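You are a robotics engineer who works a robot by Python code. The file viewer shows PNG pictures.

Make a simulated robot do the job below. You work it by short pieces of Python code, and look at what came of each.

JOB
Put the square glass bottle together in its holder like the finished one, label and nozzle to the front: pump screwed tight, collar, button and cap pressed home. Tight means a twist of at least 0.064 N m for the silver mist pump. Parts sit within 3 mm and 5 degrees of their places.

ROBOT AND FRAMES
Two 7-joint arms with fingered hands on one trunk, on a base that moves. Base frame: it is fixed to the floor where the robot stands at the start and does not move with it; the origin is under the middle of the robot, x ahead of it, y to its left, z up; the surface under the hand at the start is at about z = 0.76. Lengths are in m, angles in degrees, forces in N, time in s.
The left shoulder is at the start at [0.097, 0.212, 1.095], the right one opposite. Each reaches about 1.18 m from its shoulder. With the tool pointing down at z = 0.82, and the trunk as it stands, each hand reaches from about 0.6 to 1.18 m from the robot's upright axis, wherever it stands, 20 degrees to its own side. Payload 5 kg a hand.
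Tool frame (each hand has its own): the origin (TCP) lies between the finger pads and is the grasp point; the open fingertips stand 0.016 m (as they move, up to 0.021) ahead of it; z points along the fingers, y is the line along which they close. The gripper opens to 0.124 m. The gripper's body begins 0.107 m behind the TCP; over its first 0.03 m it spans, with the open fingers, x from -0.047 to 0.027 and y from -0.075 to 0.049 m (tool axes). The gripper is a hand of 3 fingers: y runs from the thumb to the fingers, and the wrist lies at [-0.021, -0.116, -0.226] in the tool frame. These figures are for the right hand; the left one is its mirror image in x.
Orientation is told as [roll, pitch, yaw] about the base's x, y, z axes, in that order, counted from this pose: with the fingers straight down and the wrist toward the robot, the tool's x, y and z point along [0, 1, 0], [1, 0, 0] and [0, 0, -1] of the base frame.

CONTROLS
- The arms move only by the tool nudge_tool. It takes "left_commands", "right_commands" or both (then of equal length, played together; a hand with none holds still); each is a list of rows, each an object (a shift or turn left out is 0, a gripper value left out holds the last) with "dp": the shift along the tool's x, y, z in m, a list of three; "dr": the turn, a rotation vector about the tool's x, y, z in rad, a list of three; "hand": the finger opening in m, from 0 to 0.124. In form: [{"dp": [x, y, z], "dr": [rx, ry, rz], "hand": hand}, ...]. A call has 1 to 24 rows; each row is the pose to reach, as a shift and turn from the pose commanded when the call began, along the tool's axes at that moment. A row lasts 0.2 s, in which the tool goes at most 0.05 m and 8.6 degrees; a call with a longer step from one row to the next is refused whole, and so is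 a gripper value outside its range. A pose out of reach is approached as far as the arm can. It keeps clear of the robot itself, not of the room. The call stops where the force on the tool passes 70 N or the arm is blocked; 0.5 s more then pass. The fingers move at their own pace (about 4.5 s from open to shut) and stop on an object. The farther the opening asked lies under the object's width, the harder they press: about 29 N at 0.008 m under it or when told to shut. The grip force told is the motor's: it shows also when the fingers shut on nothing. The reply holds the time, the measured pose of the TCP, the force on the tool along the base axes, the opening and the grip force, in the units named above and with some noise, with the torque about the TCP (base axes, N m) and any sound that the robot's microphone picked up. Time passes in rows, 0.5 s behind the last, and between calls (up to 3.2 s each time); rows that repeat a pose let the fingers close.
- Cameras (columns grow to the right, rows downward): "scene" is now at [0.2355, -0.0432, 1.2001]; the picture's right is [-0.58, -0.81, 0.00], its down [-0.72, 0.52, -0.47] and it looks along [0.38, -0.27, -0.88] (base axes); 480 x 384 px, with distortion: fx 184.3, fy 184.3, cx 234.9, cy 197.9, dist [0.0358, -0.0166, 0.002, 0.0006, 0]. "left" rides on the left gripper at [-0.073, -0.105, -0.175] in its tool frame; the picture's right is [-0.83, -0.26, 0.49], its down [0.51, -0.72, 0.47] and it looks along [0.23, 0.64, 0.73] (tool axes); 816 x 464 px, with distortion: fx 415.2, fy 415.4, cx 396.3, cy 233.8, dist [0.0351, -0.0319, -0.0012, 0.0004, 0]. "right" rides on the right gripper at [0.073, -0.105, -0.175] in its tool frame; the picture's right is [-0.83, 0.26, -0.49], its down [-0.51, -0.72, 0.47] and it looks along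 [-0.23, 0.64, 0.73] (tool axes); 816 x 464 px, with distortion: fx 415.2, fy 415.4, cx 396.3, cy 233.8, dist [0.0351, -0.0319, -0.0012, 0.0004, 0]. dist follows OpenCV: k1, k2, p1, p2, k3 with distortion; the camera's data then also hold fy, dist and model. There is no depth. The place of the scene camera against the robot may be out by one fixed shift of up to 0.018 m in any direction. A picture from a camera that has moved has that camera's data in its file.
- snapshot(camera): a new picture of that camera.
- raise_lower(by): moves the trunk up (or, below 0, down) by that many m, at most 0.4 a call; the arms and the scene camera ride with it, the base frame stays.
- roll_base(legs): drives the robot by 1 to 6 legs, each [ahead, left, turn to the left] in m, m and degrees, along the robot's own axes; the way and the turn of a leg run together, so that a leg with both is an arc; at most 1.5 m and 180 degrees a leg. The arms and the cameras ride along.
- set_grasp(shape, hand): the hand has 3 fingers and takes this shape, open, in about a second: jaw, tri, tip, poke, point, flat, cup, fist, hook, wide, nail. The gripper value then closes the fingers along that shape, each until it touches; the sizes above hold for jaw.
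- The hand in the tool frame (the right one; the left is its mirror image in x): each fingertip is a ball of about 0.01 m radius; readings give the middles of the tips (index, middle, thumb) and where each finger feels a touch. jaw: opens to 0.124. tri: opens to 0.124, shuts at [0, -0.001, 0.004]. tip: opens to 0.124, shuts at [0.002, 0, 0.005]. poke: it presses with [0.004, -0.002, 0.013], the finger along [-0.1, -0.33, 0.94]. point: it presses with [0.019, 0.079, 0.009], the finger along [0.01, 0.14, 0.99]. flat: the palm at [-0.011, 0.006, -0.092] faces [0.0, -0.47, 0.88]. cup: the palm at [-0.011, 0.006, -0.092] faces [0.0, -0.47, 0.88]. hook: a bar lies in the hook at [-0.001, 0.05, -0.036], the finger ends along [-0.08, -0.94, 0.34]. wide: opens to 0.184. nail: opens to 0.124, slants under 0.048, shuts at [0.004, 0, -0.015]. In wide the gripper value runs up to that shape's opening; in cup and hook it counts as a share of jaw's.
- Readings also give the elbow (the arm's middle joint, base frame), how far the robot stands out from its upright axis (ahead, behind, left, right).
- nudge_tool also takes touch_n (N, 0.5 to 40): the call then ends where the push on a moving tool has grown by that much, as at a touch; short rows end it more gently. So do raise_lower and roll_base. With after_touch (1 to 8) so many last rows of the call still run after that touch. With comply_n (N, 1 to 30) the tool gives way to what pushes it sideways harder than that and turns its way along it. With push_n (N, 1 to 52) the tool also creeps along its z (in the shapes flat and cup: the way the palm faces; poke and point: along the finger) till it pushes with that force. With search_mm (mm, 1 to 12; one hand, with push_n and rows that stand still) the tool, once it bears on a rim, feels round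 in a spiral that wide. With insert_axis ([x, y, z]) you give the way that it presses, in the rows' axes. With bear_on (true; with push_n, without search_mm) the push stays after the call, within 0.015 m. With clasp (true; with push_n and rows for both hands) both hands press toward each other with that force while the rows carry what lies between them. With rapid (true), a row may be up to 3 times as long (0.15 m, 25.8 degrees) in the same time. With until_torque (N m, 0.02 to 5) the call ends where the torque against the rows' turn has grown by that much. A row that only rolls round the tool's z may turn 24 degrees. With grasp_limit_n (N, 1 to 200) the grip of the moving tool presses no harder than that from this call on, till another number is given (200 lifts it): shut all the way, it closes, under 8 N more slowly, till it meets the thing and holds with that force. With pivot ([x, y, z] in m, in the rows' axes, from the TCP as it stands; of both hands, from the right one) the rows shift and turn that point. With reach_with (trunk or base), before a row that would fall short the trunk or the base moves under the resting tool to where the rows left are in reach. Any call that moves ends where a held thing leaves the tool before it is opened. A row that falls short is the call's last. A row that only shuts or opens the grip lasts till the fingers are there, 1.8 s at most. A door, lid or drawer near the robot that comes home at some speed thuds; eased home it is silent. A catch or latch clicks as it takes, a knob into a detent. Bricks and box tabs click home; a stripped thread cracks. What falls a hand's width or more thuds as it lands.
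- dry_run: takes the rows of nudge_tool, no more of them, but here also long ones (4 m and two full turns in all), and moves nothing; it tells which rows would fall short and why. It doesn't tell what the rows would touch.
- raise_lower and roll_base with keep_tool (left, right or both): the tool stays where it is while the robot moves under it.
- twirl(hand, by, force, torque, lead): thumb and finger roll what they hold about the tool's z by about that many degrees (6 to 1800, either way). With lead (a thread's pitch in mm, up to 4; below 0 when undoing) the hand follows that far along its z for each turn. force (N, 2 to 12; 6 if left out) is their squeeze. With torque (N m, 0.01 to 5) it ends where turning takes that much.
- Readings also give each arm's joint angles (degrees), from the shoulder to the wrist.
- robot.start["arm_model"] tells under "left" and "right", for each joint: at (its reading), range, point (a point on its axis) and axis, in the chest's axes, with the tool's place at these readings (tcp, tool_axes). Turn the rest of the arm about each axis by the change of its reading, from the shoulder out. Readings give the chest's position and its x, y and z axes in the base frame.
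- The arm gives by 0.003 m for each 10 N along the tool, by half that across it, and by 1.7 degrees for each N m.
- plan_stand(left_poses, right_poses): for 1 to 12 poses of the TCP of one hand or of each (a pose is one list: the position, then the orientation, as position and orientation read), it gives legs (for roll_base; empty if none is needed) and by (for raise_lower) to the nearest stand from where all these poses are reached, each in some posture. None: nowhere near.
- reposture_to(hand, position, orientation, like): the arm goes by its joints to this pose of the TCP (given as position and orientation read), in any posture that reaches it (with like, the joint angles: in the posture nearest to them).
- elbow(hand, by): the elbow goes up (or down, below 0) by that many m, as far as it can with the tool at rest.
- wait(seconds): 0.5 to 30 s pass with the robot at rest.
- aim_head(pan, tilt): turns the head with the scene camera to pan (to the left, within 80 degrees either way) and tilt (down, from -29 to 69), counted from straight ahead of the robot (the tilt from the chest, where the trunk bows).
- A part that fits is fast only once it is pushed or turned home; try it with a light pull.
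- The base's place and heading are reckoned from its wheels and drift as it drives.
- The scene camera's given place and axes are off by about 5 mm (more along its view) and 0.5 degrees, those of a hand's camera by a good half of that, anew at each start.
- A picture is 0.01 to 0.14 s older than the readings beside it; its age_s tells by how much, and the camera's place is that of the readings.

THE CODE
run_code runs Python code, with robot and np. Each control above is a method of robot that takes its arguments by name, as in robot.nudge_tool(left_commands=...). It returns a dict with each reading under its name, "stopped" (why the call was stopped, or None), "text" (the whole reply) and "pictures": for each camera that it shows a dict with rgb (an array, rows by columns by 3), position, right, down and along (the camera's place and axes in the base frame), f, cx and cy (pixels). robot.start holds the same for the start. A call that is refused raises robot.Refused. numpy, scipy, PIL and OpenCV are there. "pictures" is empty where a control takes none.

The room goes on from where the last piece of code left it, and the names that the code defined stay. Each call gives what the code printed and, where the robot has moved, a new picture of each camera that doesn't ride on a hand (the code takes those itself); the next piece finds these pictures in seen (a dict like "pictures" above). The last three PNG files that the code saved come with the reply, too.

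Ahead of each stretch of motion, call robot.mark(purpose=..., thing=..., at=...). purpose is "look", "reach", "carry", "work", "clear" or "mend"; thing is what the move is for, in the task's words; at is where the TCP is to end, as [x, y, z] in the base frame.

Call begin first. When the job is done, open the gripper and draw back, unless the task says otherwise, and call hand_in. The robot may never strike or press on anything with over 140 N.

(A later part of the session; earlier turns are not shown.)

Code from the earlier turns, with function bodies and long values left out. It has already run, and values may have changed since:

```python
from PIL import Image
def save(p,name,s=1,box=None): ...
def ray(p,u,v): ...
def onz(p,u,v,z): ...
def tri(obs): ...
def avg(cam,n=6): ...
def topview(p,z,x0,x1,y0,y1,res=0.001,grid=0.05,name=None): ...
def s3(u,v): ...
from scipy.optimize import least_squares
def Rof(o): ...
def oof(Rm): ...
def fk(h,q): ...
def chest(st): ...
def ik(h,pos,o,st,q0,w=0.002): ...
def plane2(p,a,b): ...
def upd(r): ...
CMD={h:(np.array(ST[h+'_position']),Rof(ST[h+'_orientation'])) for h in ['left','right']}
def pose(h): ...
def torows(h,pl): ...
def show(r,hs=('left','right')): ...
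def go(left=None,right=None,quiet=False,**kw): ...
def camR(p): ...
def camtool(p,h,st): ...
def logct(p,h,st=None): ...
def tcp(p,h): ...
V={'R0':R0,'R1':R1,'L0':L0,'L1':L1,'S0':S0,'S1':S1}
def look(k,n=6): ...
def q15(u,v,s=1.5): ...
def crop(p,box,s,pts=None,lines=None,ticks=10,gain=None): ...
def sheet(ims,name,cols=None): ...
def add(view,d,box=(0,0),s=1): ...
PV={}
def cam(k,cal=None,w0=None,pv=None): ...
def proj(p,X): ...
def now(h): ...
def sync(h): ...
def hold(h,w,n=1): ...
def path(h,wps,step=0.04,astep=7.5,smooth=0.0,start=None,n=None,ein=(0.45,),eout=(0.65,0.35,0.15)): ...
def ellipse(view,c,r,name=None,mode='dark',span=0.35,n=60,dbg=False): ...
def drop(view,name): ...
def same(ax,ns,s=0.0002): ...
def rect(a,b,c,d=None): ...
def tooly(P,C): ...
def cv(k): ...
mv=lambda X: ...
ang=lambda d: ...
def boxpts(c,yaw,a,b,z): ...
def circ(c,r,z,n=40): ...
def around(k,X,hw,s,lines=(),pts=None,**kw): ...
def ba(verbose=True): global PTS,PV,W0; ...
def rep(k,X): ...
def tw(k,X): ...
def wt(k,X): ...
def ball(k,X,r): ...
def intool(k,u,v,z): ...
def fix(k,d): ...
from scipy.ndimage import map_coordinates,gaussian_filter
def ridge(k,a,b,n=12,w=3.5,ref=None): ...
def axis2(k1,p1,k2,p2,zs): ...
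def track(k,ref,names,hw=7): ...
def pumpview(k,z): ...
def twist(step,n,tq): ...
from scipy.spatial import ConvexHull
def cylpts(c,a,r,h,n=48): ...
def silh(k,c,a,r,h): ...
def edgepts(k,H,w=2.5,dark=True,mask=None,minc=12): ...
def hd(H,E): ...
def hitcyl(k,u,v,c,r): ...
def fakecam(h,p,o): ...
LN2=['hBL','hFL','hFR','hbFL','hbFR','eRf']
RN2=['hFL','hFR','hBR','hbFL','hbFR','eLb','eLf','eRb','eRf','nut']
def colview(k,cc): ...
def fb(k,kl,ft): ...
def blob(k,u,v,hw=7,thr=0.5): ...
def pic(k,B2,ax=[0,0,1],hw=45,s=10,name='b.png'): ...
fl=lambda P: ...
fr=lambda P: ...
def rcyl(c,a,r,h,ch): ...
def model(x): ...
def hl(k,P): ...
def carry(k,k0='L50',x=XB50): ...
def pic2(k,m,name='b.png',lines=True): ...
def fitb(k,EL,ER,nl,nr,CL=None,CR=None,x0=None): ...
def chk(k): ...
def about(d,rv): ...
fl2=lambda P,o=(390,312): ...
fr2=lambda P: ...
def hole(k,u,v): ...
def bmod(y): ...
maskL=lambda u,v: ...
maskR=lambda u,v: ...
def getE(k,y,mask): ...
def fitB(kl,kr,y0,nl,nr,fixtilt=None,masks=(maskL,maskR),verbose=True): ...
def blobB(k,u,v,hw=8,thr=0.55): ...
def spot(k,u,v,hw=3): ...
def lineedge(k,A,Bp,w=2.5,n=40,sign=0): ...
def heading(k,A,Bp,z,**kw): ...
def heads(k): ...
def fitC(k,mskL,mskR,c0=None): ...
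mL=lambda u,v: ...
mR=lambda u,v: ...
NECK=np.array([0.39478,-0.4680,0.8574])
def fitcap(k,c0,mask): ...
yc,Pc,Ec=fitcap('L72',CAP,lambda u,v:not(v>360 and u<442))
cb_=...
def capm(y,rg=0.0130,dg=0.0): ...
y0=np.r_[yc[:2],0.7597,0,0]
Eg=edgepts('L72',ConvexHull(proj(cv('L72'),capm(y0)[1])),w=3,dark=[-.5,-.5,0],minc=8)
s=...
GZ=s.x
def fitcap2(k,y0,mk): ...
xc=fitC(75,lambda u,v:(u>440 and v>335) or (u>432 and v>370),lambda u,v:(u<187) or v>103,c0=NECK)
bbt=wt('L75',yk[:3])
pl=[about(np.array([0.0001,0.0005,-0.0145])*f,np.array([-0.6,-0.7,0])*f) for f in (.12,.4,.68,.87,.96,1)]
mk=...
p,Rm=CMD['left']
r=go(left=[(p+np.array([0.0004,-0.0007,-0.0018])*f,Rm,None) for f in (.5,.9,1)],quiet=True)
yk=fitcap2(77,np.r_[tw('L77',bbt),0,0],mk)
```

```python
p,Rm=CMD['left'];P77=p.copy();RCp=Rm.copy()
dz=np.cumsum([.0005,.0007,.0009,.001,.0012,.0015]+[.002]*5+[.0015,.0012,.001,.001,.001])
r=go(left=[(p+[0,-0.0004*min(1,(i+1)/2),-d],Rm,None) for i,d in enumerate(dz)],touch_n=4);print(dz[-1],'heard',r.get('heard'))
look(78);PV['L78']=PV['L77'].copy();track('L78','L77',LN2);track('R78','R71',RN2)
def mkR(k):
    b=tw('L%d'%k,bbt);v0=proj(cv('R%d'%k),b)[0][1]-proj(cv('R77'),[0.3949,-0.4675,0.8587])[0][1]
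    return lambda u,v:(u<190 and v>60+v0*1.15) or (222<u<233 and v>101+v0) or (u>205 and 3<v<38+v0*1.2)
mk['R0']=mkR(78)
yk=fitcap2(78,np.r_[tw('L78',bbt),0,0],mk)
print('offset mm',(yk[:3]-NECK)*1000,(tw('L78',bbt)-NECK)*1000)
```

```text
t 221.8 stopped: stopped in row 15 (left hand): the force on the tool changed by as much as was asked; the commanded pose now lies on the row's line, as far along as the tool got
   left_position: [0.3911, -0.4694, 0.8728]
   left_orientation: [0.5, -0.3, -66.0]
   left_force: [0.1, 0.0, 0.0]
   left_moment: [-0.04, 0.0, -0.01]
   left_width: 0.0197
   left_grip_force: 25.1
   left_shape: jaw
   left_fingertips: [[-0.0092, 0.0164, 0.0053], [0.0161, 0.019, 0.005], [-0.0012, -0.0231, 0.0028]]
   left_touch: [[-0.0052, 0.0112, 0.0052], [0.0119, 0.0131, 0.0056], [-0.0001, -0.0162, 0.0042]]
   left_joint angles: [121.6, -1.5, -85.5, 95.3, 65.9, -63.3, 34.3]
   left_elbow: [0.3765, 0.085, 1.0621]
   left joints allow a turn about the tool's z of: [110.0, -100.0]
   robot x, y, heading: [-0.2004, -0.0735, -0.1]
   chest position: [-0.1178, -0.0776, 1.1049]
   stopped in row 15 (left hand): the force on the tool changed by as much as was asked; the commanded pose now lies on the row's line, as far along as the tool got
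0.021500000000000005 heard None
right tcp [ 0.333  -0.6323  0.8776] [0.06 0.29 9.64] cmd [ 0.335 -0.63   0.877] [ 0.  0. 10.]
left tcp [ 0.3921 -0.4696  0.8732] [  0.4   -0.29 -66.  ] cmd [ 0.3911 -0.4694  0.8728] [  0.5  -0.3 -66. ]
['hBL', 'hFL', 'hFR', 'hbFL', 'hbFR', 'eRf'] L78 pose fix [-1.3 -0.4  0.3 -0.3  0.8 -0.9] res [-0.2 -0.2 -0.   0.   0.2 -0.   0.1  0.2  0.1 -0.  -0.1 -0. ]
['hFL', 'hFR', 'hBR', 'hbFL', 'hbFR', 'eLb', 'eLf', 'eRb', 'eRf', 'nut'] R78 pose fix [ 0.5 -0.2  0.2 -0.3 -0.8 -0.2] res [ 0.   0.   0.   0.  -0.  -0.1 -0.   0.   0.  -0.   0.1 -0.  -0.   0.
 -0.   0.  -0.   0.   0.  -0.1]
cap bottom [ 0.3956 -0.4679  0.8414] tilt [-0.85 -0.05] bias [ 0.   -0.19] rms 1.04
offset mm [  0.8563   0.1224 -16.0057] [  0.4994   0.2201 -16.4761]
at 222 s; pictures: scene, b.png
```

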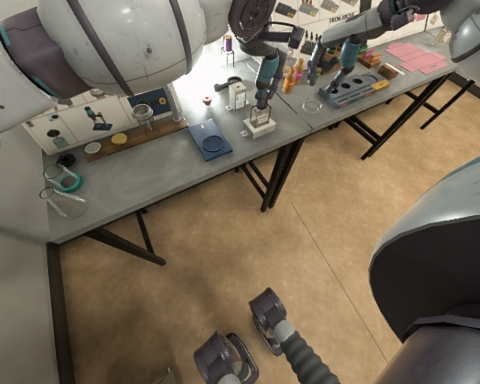

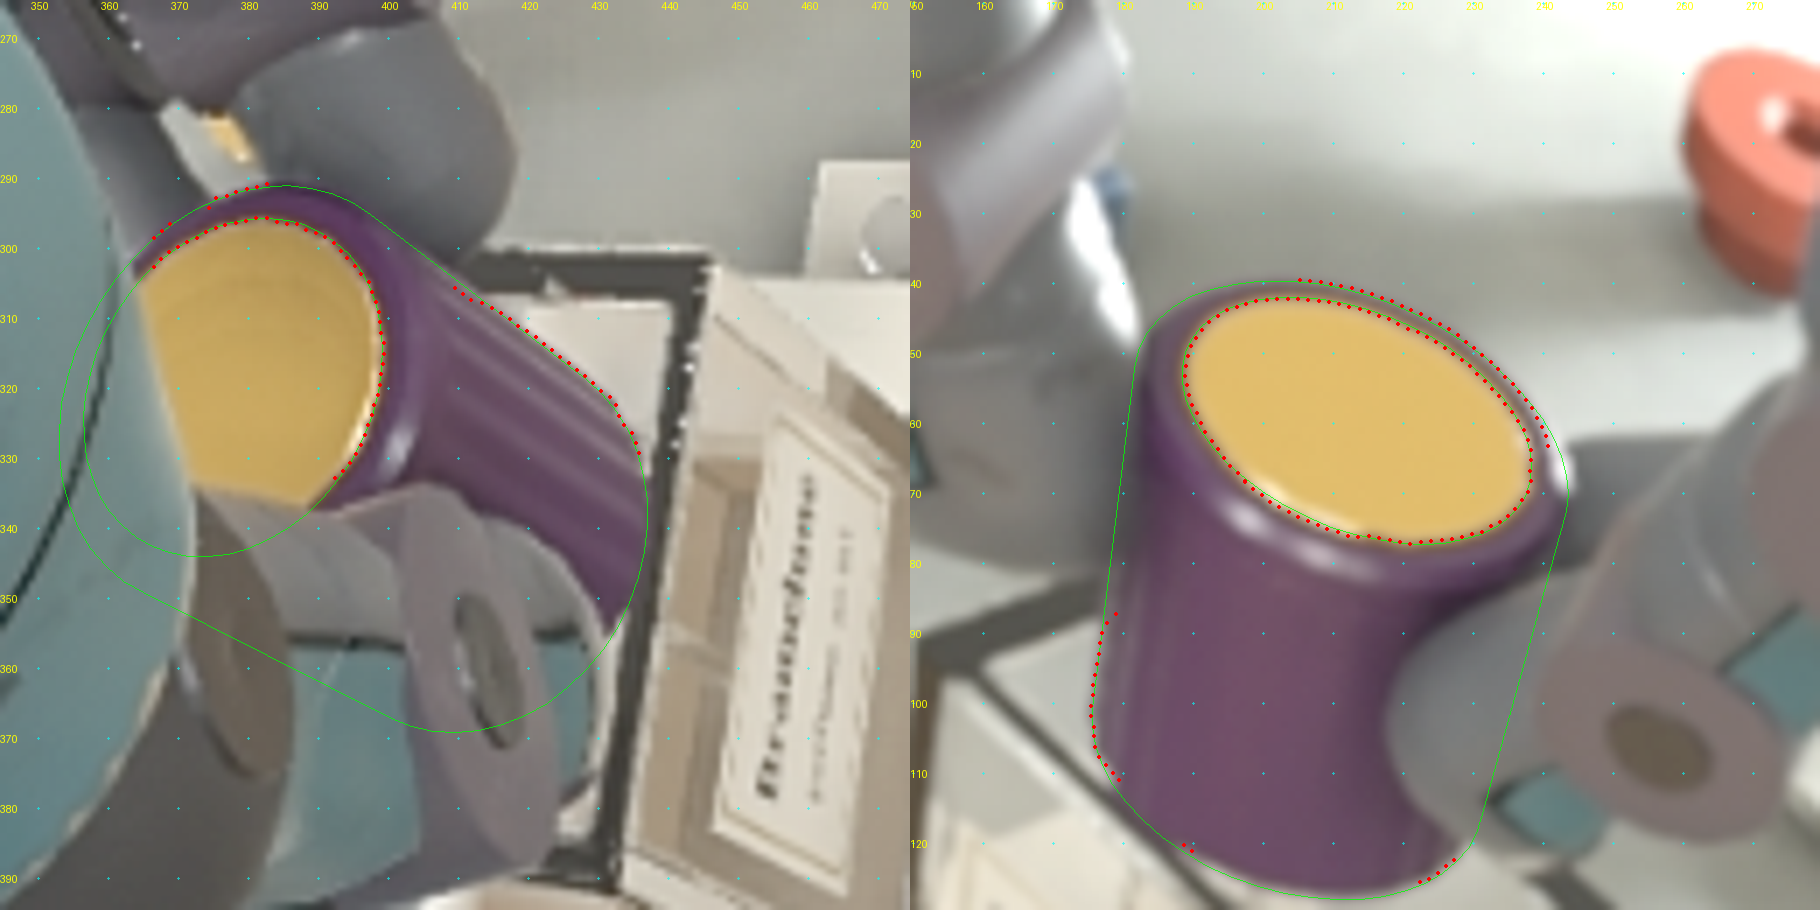

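```python
p,Rm=CMD['left']
robot.mark(purpose='work',thing='cap',at=[float(p[0]),float(p[1]),0.869])
ax=[float(v) for v in Rm.T@np.array([0,0,-1.])]
r=go(left=[(p,Rm,None)]*8,push_n=20,insert_axis=ax);print('heard',r.get('heard'))
look(79);PV['L79']=PV['L78'].copy();track('L79','L78',LN2);track('R79','R71',RN2)
mk['R0']=mkR(79)
yk=fitcap2(79,np.r_[tw('L79',bbt)+[0,0,0.001],0,0],mk)
print('offset mm',(yk[:3]-NECK)*1000,(tw('L79',bbt)-NECK)*1000)
```

```text
t 223.7 stopped: None
   left_position: [0.3903, -0.4701, 0.8696]
   left_orientation: [0.6, -0.9, -66.1]
   left_force: [-1.8, -0.6, 19.2]
   left_mean force: [-0.16, -0.27, 14.82]
   left_moment: [0.05, -0.02, -0.01]
   left_width: 0.02
   left_grip_force: 26.2
   left_shape: jaw
   left_fingertips: [[-0.0088, 0.0152, 0.0049], [0.0156, 0.0193, 0.0035], [-0.0012, -0.0231, 0.0028]]
   left_touch: [[-0.0049, 0.0107, 0.0041], [0.0119, 0.0134, 0.0045], [0.0008, -0.0151, 0.0045]]
   left_joint angles: [121.0, -1.4, -85.7, 95.5, 64.7, -62.8, 34.6]
   left_elbow: [0.3756, 0.085, 1.0561]
   left joints allow a turn about the tool's z of: [110.0, -100.0]
   robot x, y, heading: [-0.2005, -0.0735, -0.1]
   chest position: [-0.1196, -0.0768, 1.1054]
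   heard: snap
heard snap
right tcp [ 0.3327 -0.6311  0.8782] [-0.07  0.03  9.65] cmd [ 0.335 -0.63   0.877] [ 0.  0. 10.]
left tcp [ 0.3903 -0.4714  0.869 ] [  0.59  -0.9  -66.05] cmd [ 0.3903 -0.4701  0.8696] [  0.6  -0.9 -66.1]
['hBL', 'hFL', 'hFR', 'hbFL', 'hbFR', 'eRf'] L79 pose fix [-0.2  0.4  0.2 -0.1  0.1  0.5] res [ 0.   0.1  0.2  0.2 -0.1 -0.  -0.1 -0.1  0.1 -0.1 -0.2 -0.1]
['hFL', 'hFR', 'hBR', 'hbFL', 'hbFR', 'eLb', 'eLf', 'eRb', 'eRf', 'nut'] R79 pose fix [-0.3 -0.6  0.5 -0.1  0.1 -0.6] res [ 0.2 -0.2 -0.2 -0.2 -0.2 -0.1 -0.1 -0.  -0.1  0.3  0.  -0.1 -0.1 -0.1
  0.1  0.1  0.6  0.3 -0.   0.1]
cap bottom [ 0.3951 -0.4681  0.84  ] tilt [-0.47 -0.28] bias [ 0.18 -0.17] rms 1.27
offset mm [  0.3229  -0.0549 -17.4279] [  0.3115  -0.7832 -20.6428]
at 224 s; pictures: scene, b.png
```

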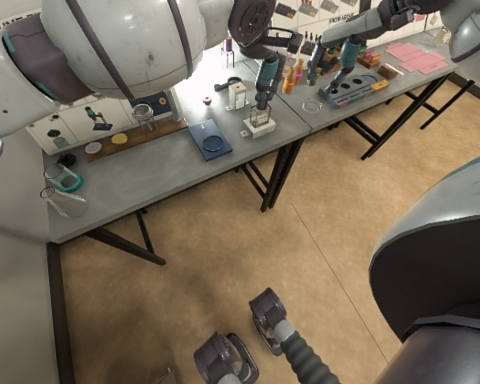

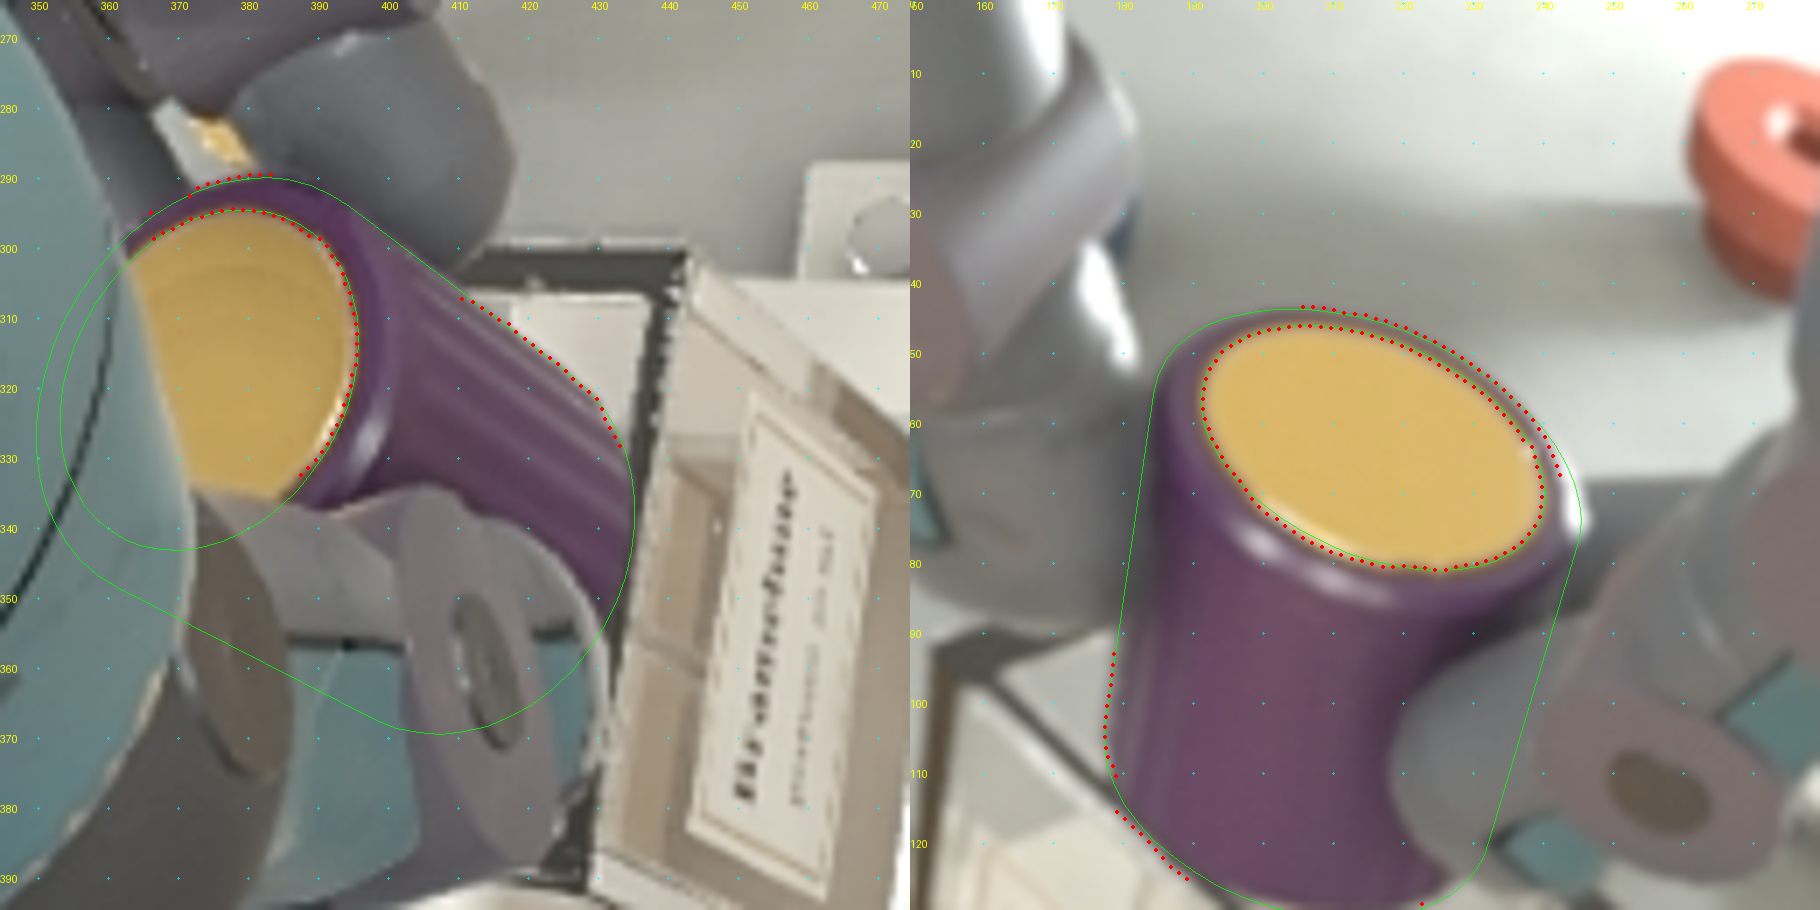

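```python
p,Rm=CMD['left']
r=go(left=[(p+[0,0,dz],Rm,None) for dz in (0.002,0.006,0.010,0.0125,0.014,0.0148,0.0148,0.0148)]);print('heard',r.get('heard'))
sync('left')
look(80);PV['L80']=PV['L78'].copy();track('L80','L78',LN2);track('R80','R71',RN2)
mk['R0']=mkR(80)
yk=fitcap2(80,np.r_[tw('L80',bbt)+[0,0,0.001],0,0],mk)
print('offset mm',(yk[:3]-NECK)*1000)
def rise(k,ref):
    out=[]
    for X in ([0.3755,-0.4917,0.8383],[0.3785,-0.467,0.812],[0.3760,-0.487,0.803]):
        X=np.array(X);u0=proj(cv(ref),X)[0];u1=proj(cv(k),X)[0];hw=7
        yy,xx=np.mgrid[-hw:hw+1,-hw:hw+1];g0=V[ref]['rgb'].astype(float).mean(2);g1=V[k]['rgb'].astype(float).mean(2);nz=lambda w:(w-w.mean())/w.std()
        t=nz(map_coordinates(g0,[u0[1]+yy,u0[0]+xx],order=1));f=lambda s:(nz(map_coordinates(g1,[u1[1]+yy+s[1],u1[0]+xx+s[0]],order=1))-t).ravel()
        s0=min(([a,b] for a in range(-6,7) for b in range(-8,5)),key=lambda s:(f(s)**2).sum());s=least_squares(f,np.array(s0)+.01).x
        J=proj(cv(k),X+[0,0,.001])[0]-u1;out.append(round(float(s@J/(J@J)),2))
    return out
print('bottle rise mm',rise('R80','R71'))
sheet([crop(V['R79'],(130,25,270,235),4,ticks=10),crop(V['R80'],(130,25,270,235),4,ticks=10)],'a.png',2)
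```

```text
t 225.3 stopped: None
   left_position: [0.3909, -0.4702, 0.8748]
   left_orientation: [0.4, -0.7, -66.0]
   left_force: [0.0, -0.5, -2.2]
   left_mean force: [-0.17, -0.48, -1.64]
   left_moment: [0.0, 0.0, 0.04]
   left_width: 0.0198
   left_grip_force: 18.2
   left_shape: jaw
   left_fingertips: [[-0.0088, 0.0152, 0.0049], [0.0155, 0.0193, 0.0048], [-0.0014, -0.0233, 0.0039]]
   left_touch: [[-0.0052, 0.0104, 0.005], [0.0122, 0.0129, 0.0047], [-0.0001, -0.0157, 0.0036]]
   left_joint angles: [121.3, -1.4, -85.2, 95.5, 65.3, -63.5, 34.4]
   left_elbow: [0.3768, 0.0875, 1.0556]
   left joints allow a turn about the tool's z of: [110.0, -100.0]
   robot x, y, heading: [-0.2005, -0.0735, -0.1]
   chest position: [-0.1168, -0.0772, 1.1052]
heard None
right tcp [ 0.3329 -0.6319  0.8768] [0.01 0.11 9.5 ] cmd [ 0.335 -0.63   0.877] [ 0.  0. 10.]
left tcp [ 0.3906 -0.4707  0.8745] [  0.45  -0.57 -66.08] cmd [ 0.3906 -0.4707  0.8745] [  0.46  -0.57 -66.08]
['hBL', 'hFL', 'hFR', 'hbFL', 'hbFR', 'eRf'] L80 pose fix [ 0.1  0.3 -0.6  0.4  0.1  0.6] res [ 0.1  0.2  0.2 -0.1 -0.1  0.  -0.2 -0.2 -0.   0.2  0.   0. ]
['hFL', 'hFR', 'hBR', 'hbFL', 'hbFR', 'eLb', 'eLf', 'eRb', 'eRf', 'nut'] R80 pose fix [ 0.3 -0.5  0.8 -0.3 -0.7  0.5] res [-0.  -0.   0.3 -0.  -0.1 -0.1 -0.3  0.1  0.1 -0.1  0.1  0.1 -0.1 -0.1
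  0.1  0.1  0.2  0.1 -0.1 -0. ]
cap bottom [ 0.3953 -0.4676  0.8419] tilt [ 0.91 -0.43] bias [ 0.15 -0.07] rms 1.5
offset mm [  0.5008   0.4256 -15.4806]
bottle rise mm [1.98, 2.3, 2.3]
at 225 s; pictures: scene, b.png, a.png
```

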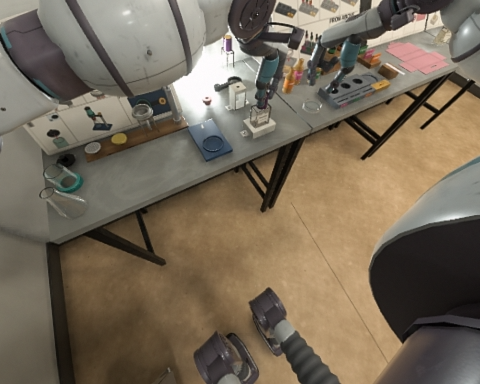

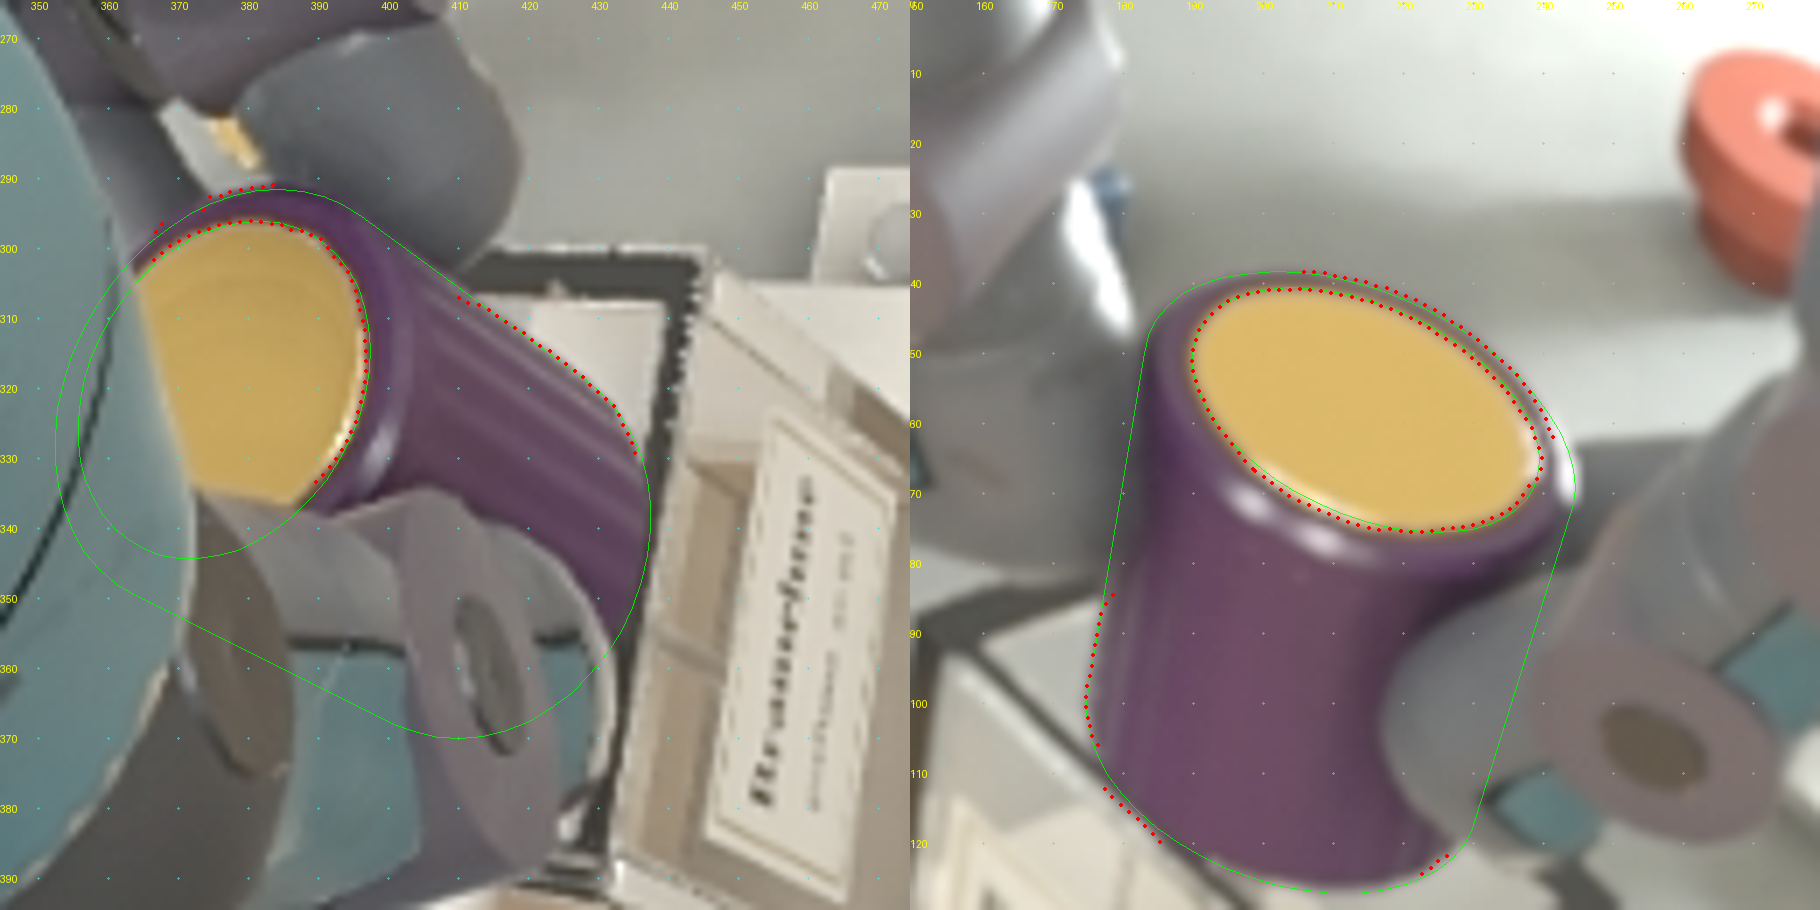

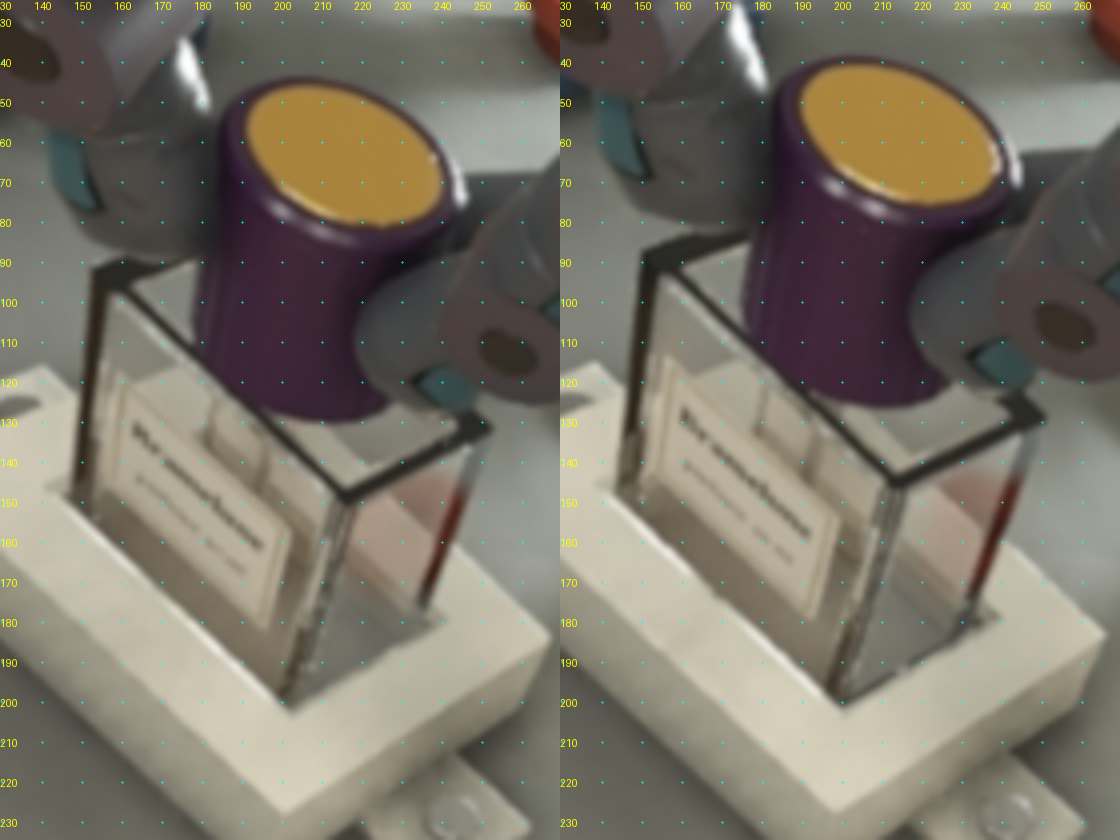

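```python
p,Rm=CMD['left'];q=p+[-0.0007,0,-0.0036];end=q+[-0.03,0.06,0.125]
robot.mark(purpose='clear',thing='cap',at=[float(v) for v in end])
pl=[(p+(q-p)*f,Rm,None) for f in (.3,.65,.9,1)]+[(q,Rm,None),(q,Rm,0.05)]+path('left',[(q+[0,0,0.045],Rm,0.07),(end,[0,0,-66],0.07)],step=0.025,smooth=0.8,start=(q,Rm))
d=robot.dry_run(left_commands=torows('left',pl));print(len(pl),d['text'][:100])
if d['text'].startswith('every row'):
    r=go(left=pl);print('heard',r.get('heard'))
    look(81,n=10);PV['L81']=PV['L75'].copy();track('L81','L71',LN2);track('R81','R71',RN2)
    print([(h[2],h[4],h[5]) for h in heads(81)].__repr__().replace('np.float64',''))
    print('bottle rise mm',rise('R81','R71'),rise('R81','R50'))
    sheet([Image.fromarray(V['L81']['rgb']),Image.fromarray(V['R81']['rgb'])],'a.png',1)
    M=capm(np.r_[0.3944,-0.4678,0.840,0,0],*GZ)
    sheet([around('L81',np.array([0.3944,-0.4678,0.83]),70,6,lines=[M[1]]),crop(V['R81'],(95,30,305,240),4,lines=[hl('R81',M[0]),hl('R81',M[1])],ticks=20)],'b.png')
```

```text
15 every row is in reach
left fingertips at the last pose, as now bent (base frame): [[0.359, -0.428, 0
t 229.8 stopped: None
   left_position: [0.3603, -0.4103, 0.9963]
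   left_orientation: [-0.4, -0.4, -66.1]
   left_force: [0.1, 0.7, -0.7]
   left_moment: [0.02, 0.01, 0.0]
   left_width: 0.0674
   left_grip_force: 0.1
   left_shape: jaw
   left_fingertips: [[-0.009, 0.0446, 0.0054], [0.0164, 0.0448, 0.0056], [-0.0003, -0.0462, 0.0038]]
   left_joint angles: [128.2, 4.4, -77.0, 104.3, 74.5, -71.2, 36.1]
   left_elbow: [0.3768, 0.1357, 1.1234]
   left joints allow a turn about the tool's z of: [160.0, -150.0]
   robot x, y, heading: [-0.2005, -0.0735, -0.1]
   chest position: [-0.1183, -0.0762, 1.1073]
heard None
right tcp [ 0.3327 -0.6318  0.8768] [0.01 0.11 9.5 ] cmd [ 0.335 -0.63   0.877] [ 0.  0. 10.]
left tcp [ 0.359  -0.4093  0.9957] [ -0.31  -0.29 -66.  ] cmd [ 0.3599 -0.4107  0.9959] [  0.   0. -66.]
['hFL', 'hFR', 'hbFL', 'hbFR', 'eRf'] L81 pose fix [ 0.7 -0.6  0.5 -1.1 -1.  -0.4] res [-1.1 -0.3 -0.1  0.3  0.3  0.4  0.1 -1.   0.3  0.2]
['hFL', 'hFR', 'hBR', 'hbFL', 'hbFR', 'eLb', 'eLf', 'eRb', 'eRf', 'nut'] R81 pose fix [ 0.3 -0.5  0.8 -0.5 -0.7  0.6] res [-0.1 -0.1  0.2 -0.   0.  -0.  -0.2  0.1  0.1 -0.   0.1  0.1 -0.2 -0.
  0.1 -0.   0.2 -0.  -0.  -0.1]
[((172.74), ((172.83), (0.37863)), ((173.11), (0.38125))), ((172.71), ((172.68), (0.37846)), ((172.93), (0.38043)))]
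bottle rise mm [-1.23, -0.61, 0.52] [0.15, 0.83, -0.01]
at 230 s; pictures: scene, a.png, b.png
```

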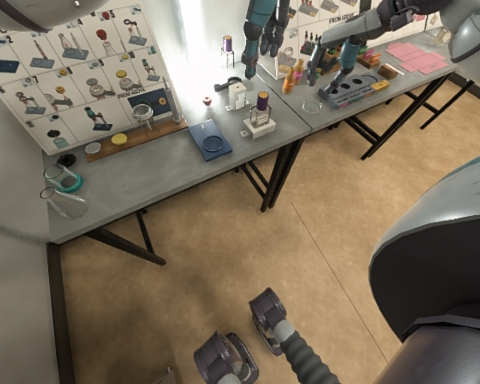

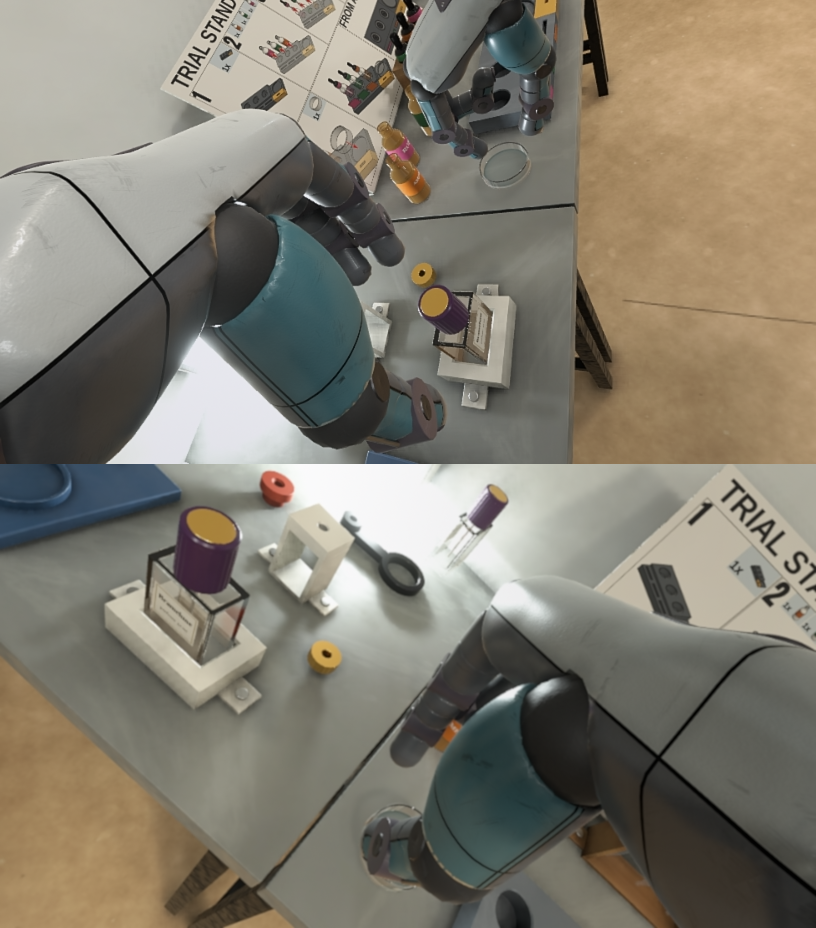

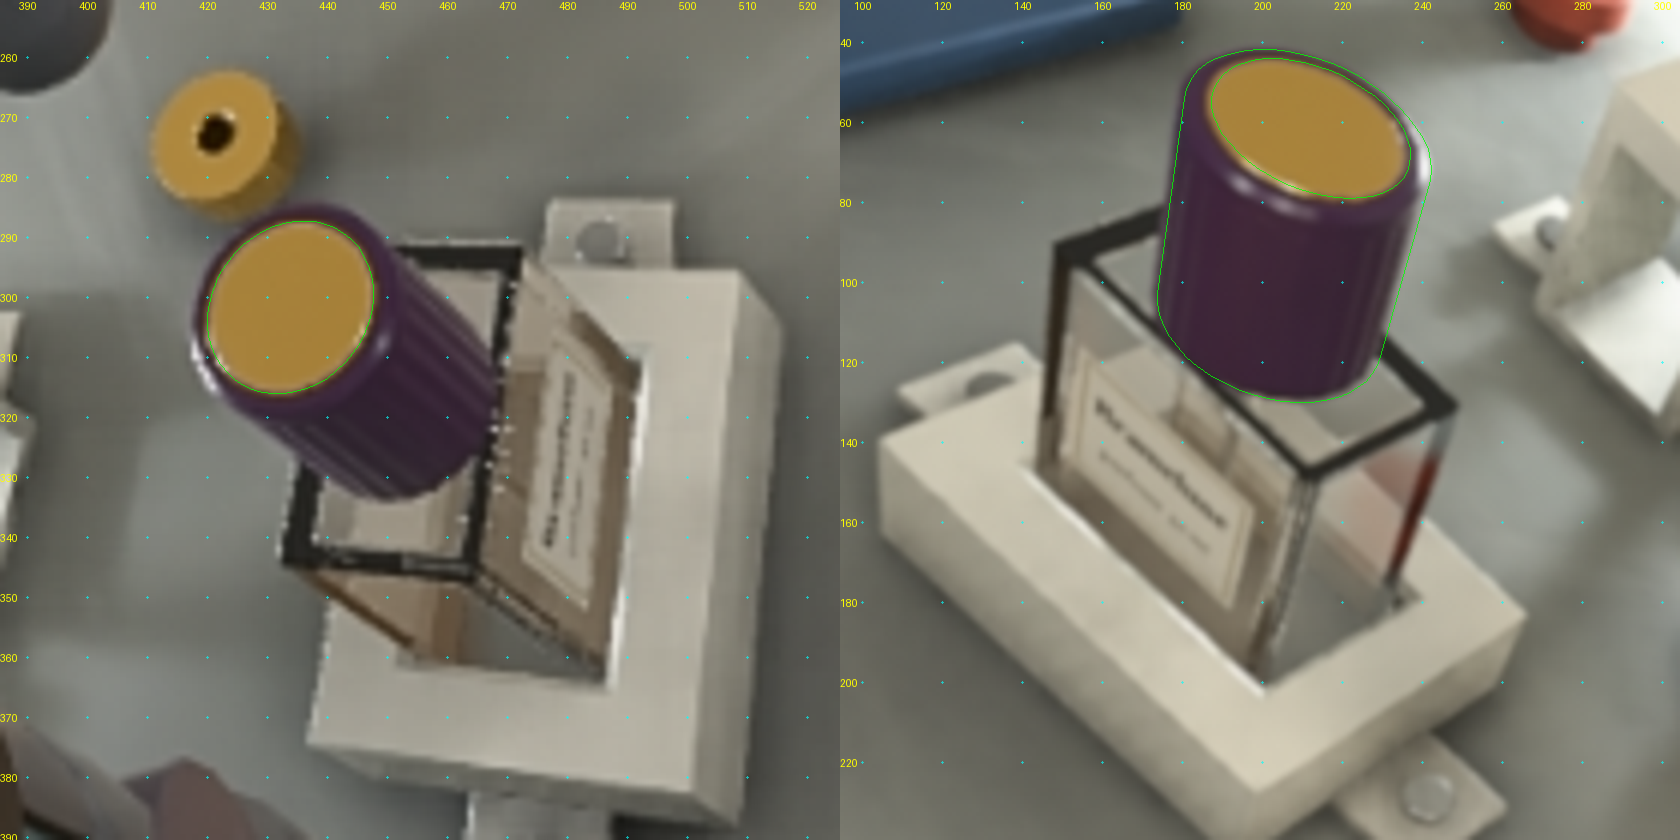

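```python
sheet([crop(V[k],(20,10,470,250),3,ticks=50) for k in ('S1','S81')],'a.png',1)
mk={'L0':lambda u,v:v<300 and u>437 or (u<432 and v>316),'L1':lambda u,v:True,'R0':lambda u,v:(v<60) or (u>225 and 85<v<110) or (v>124 and u>200) or (u<185 and v<78),'R1':lambda u,v:True}
yk=fitcap2(81,np.r_[0.3944,-0.4678,0.840,0,0],mk);print('cap off holder centre mm',(yk[:2]-[0.3944,-0.4678])*1000,'top',yk[2]+.0379)
sheet([crop(V['R1'],(0,0,816,464),1,ticks=0),crop(V['R81'],(0,0,816,464),1,ticks=0)],'b.png',2)
```

```text
cap bottom [ 0.3945 -0.4668  0.8399] tilt [-1.01 -1.09] bias [-0.03 -0.13] rms 1.07
cap off holder centre mm [0.0458 0.9754] top 0.8777862345406704
at 230 s; pictures: a.png, b.png
```

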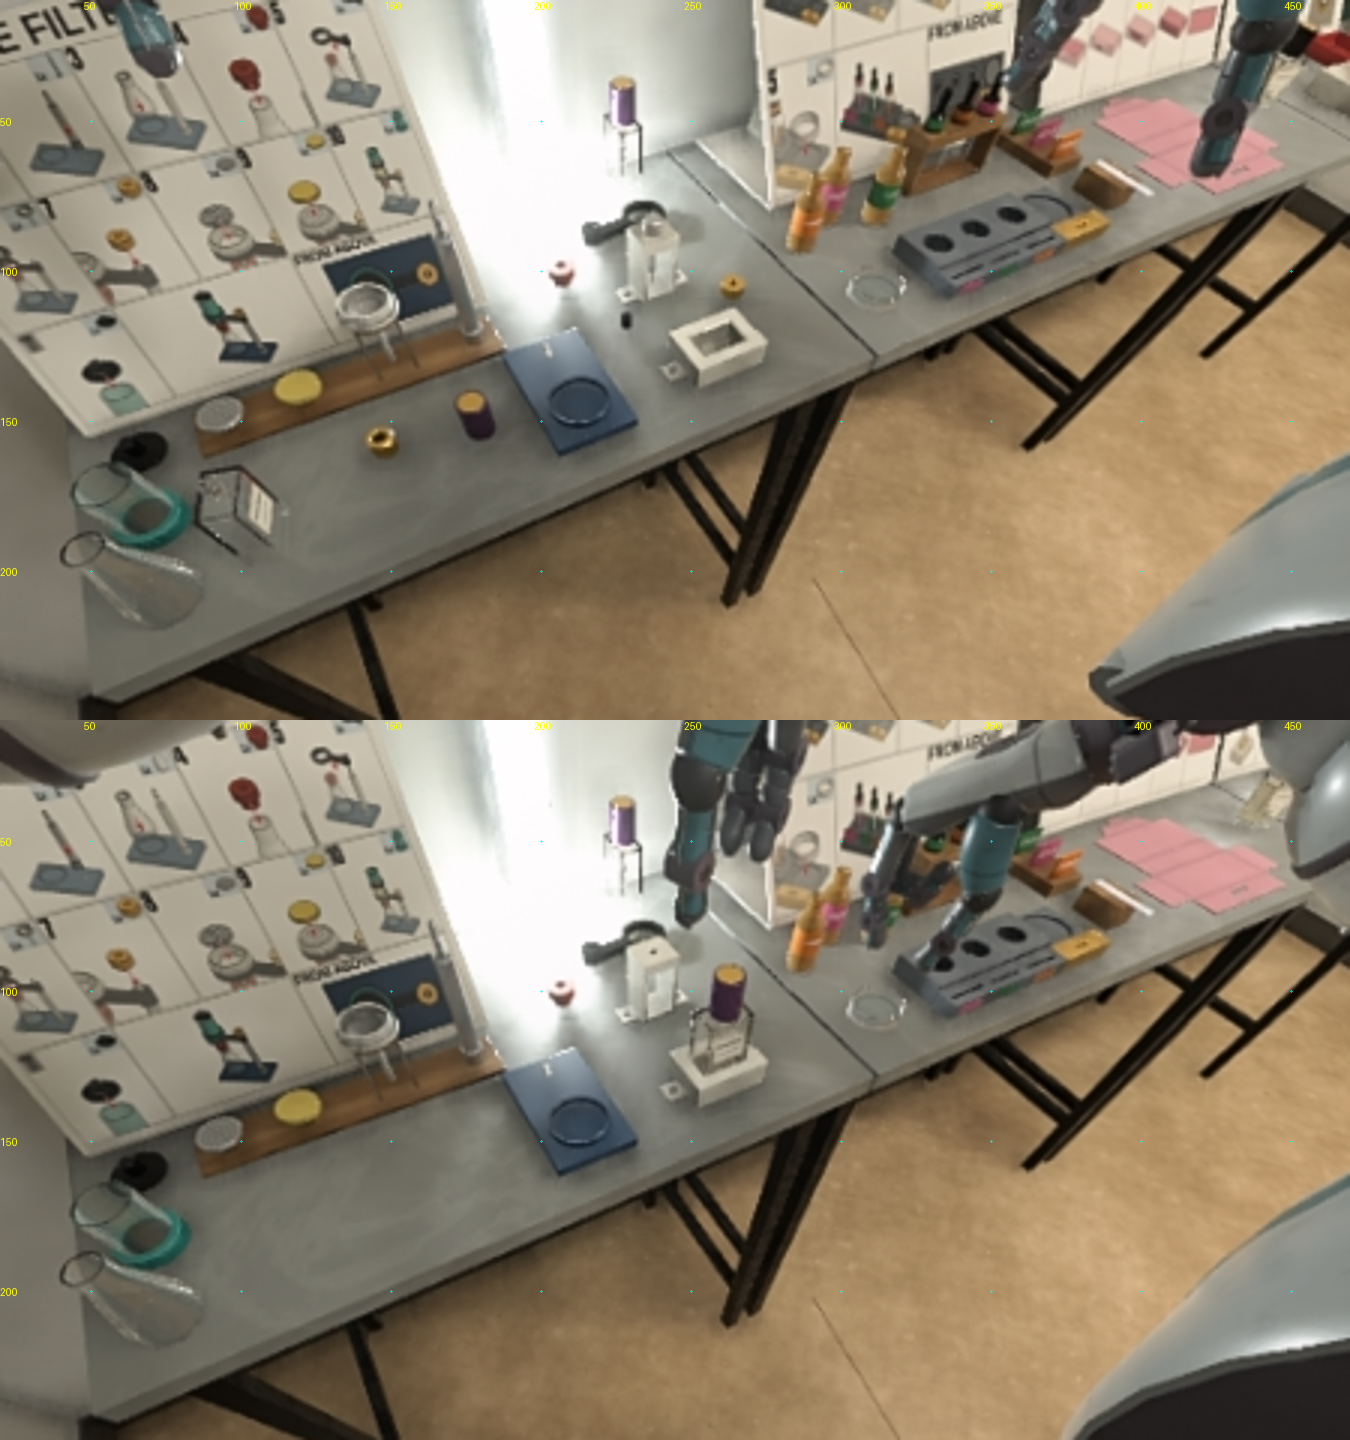

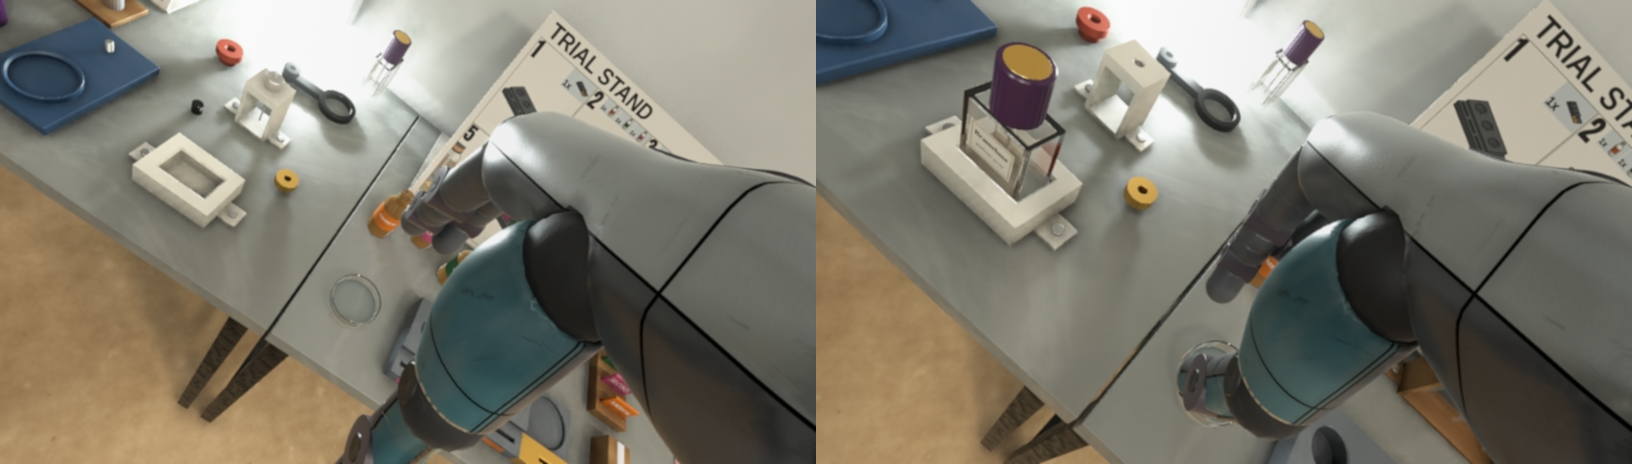

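Request:
hand_in()

```text
Handed in.
```

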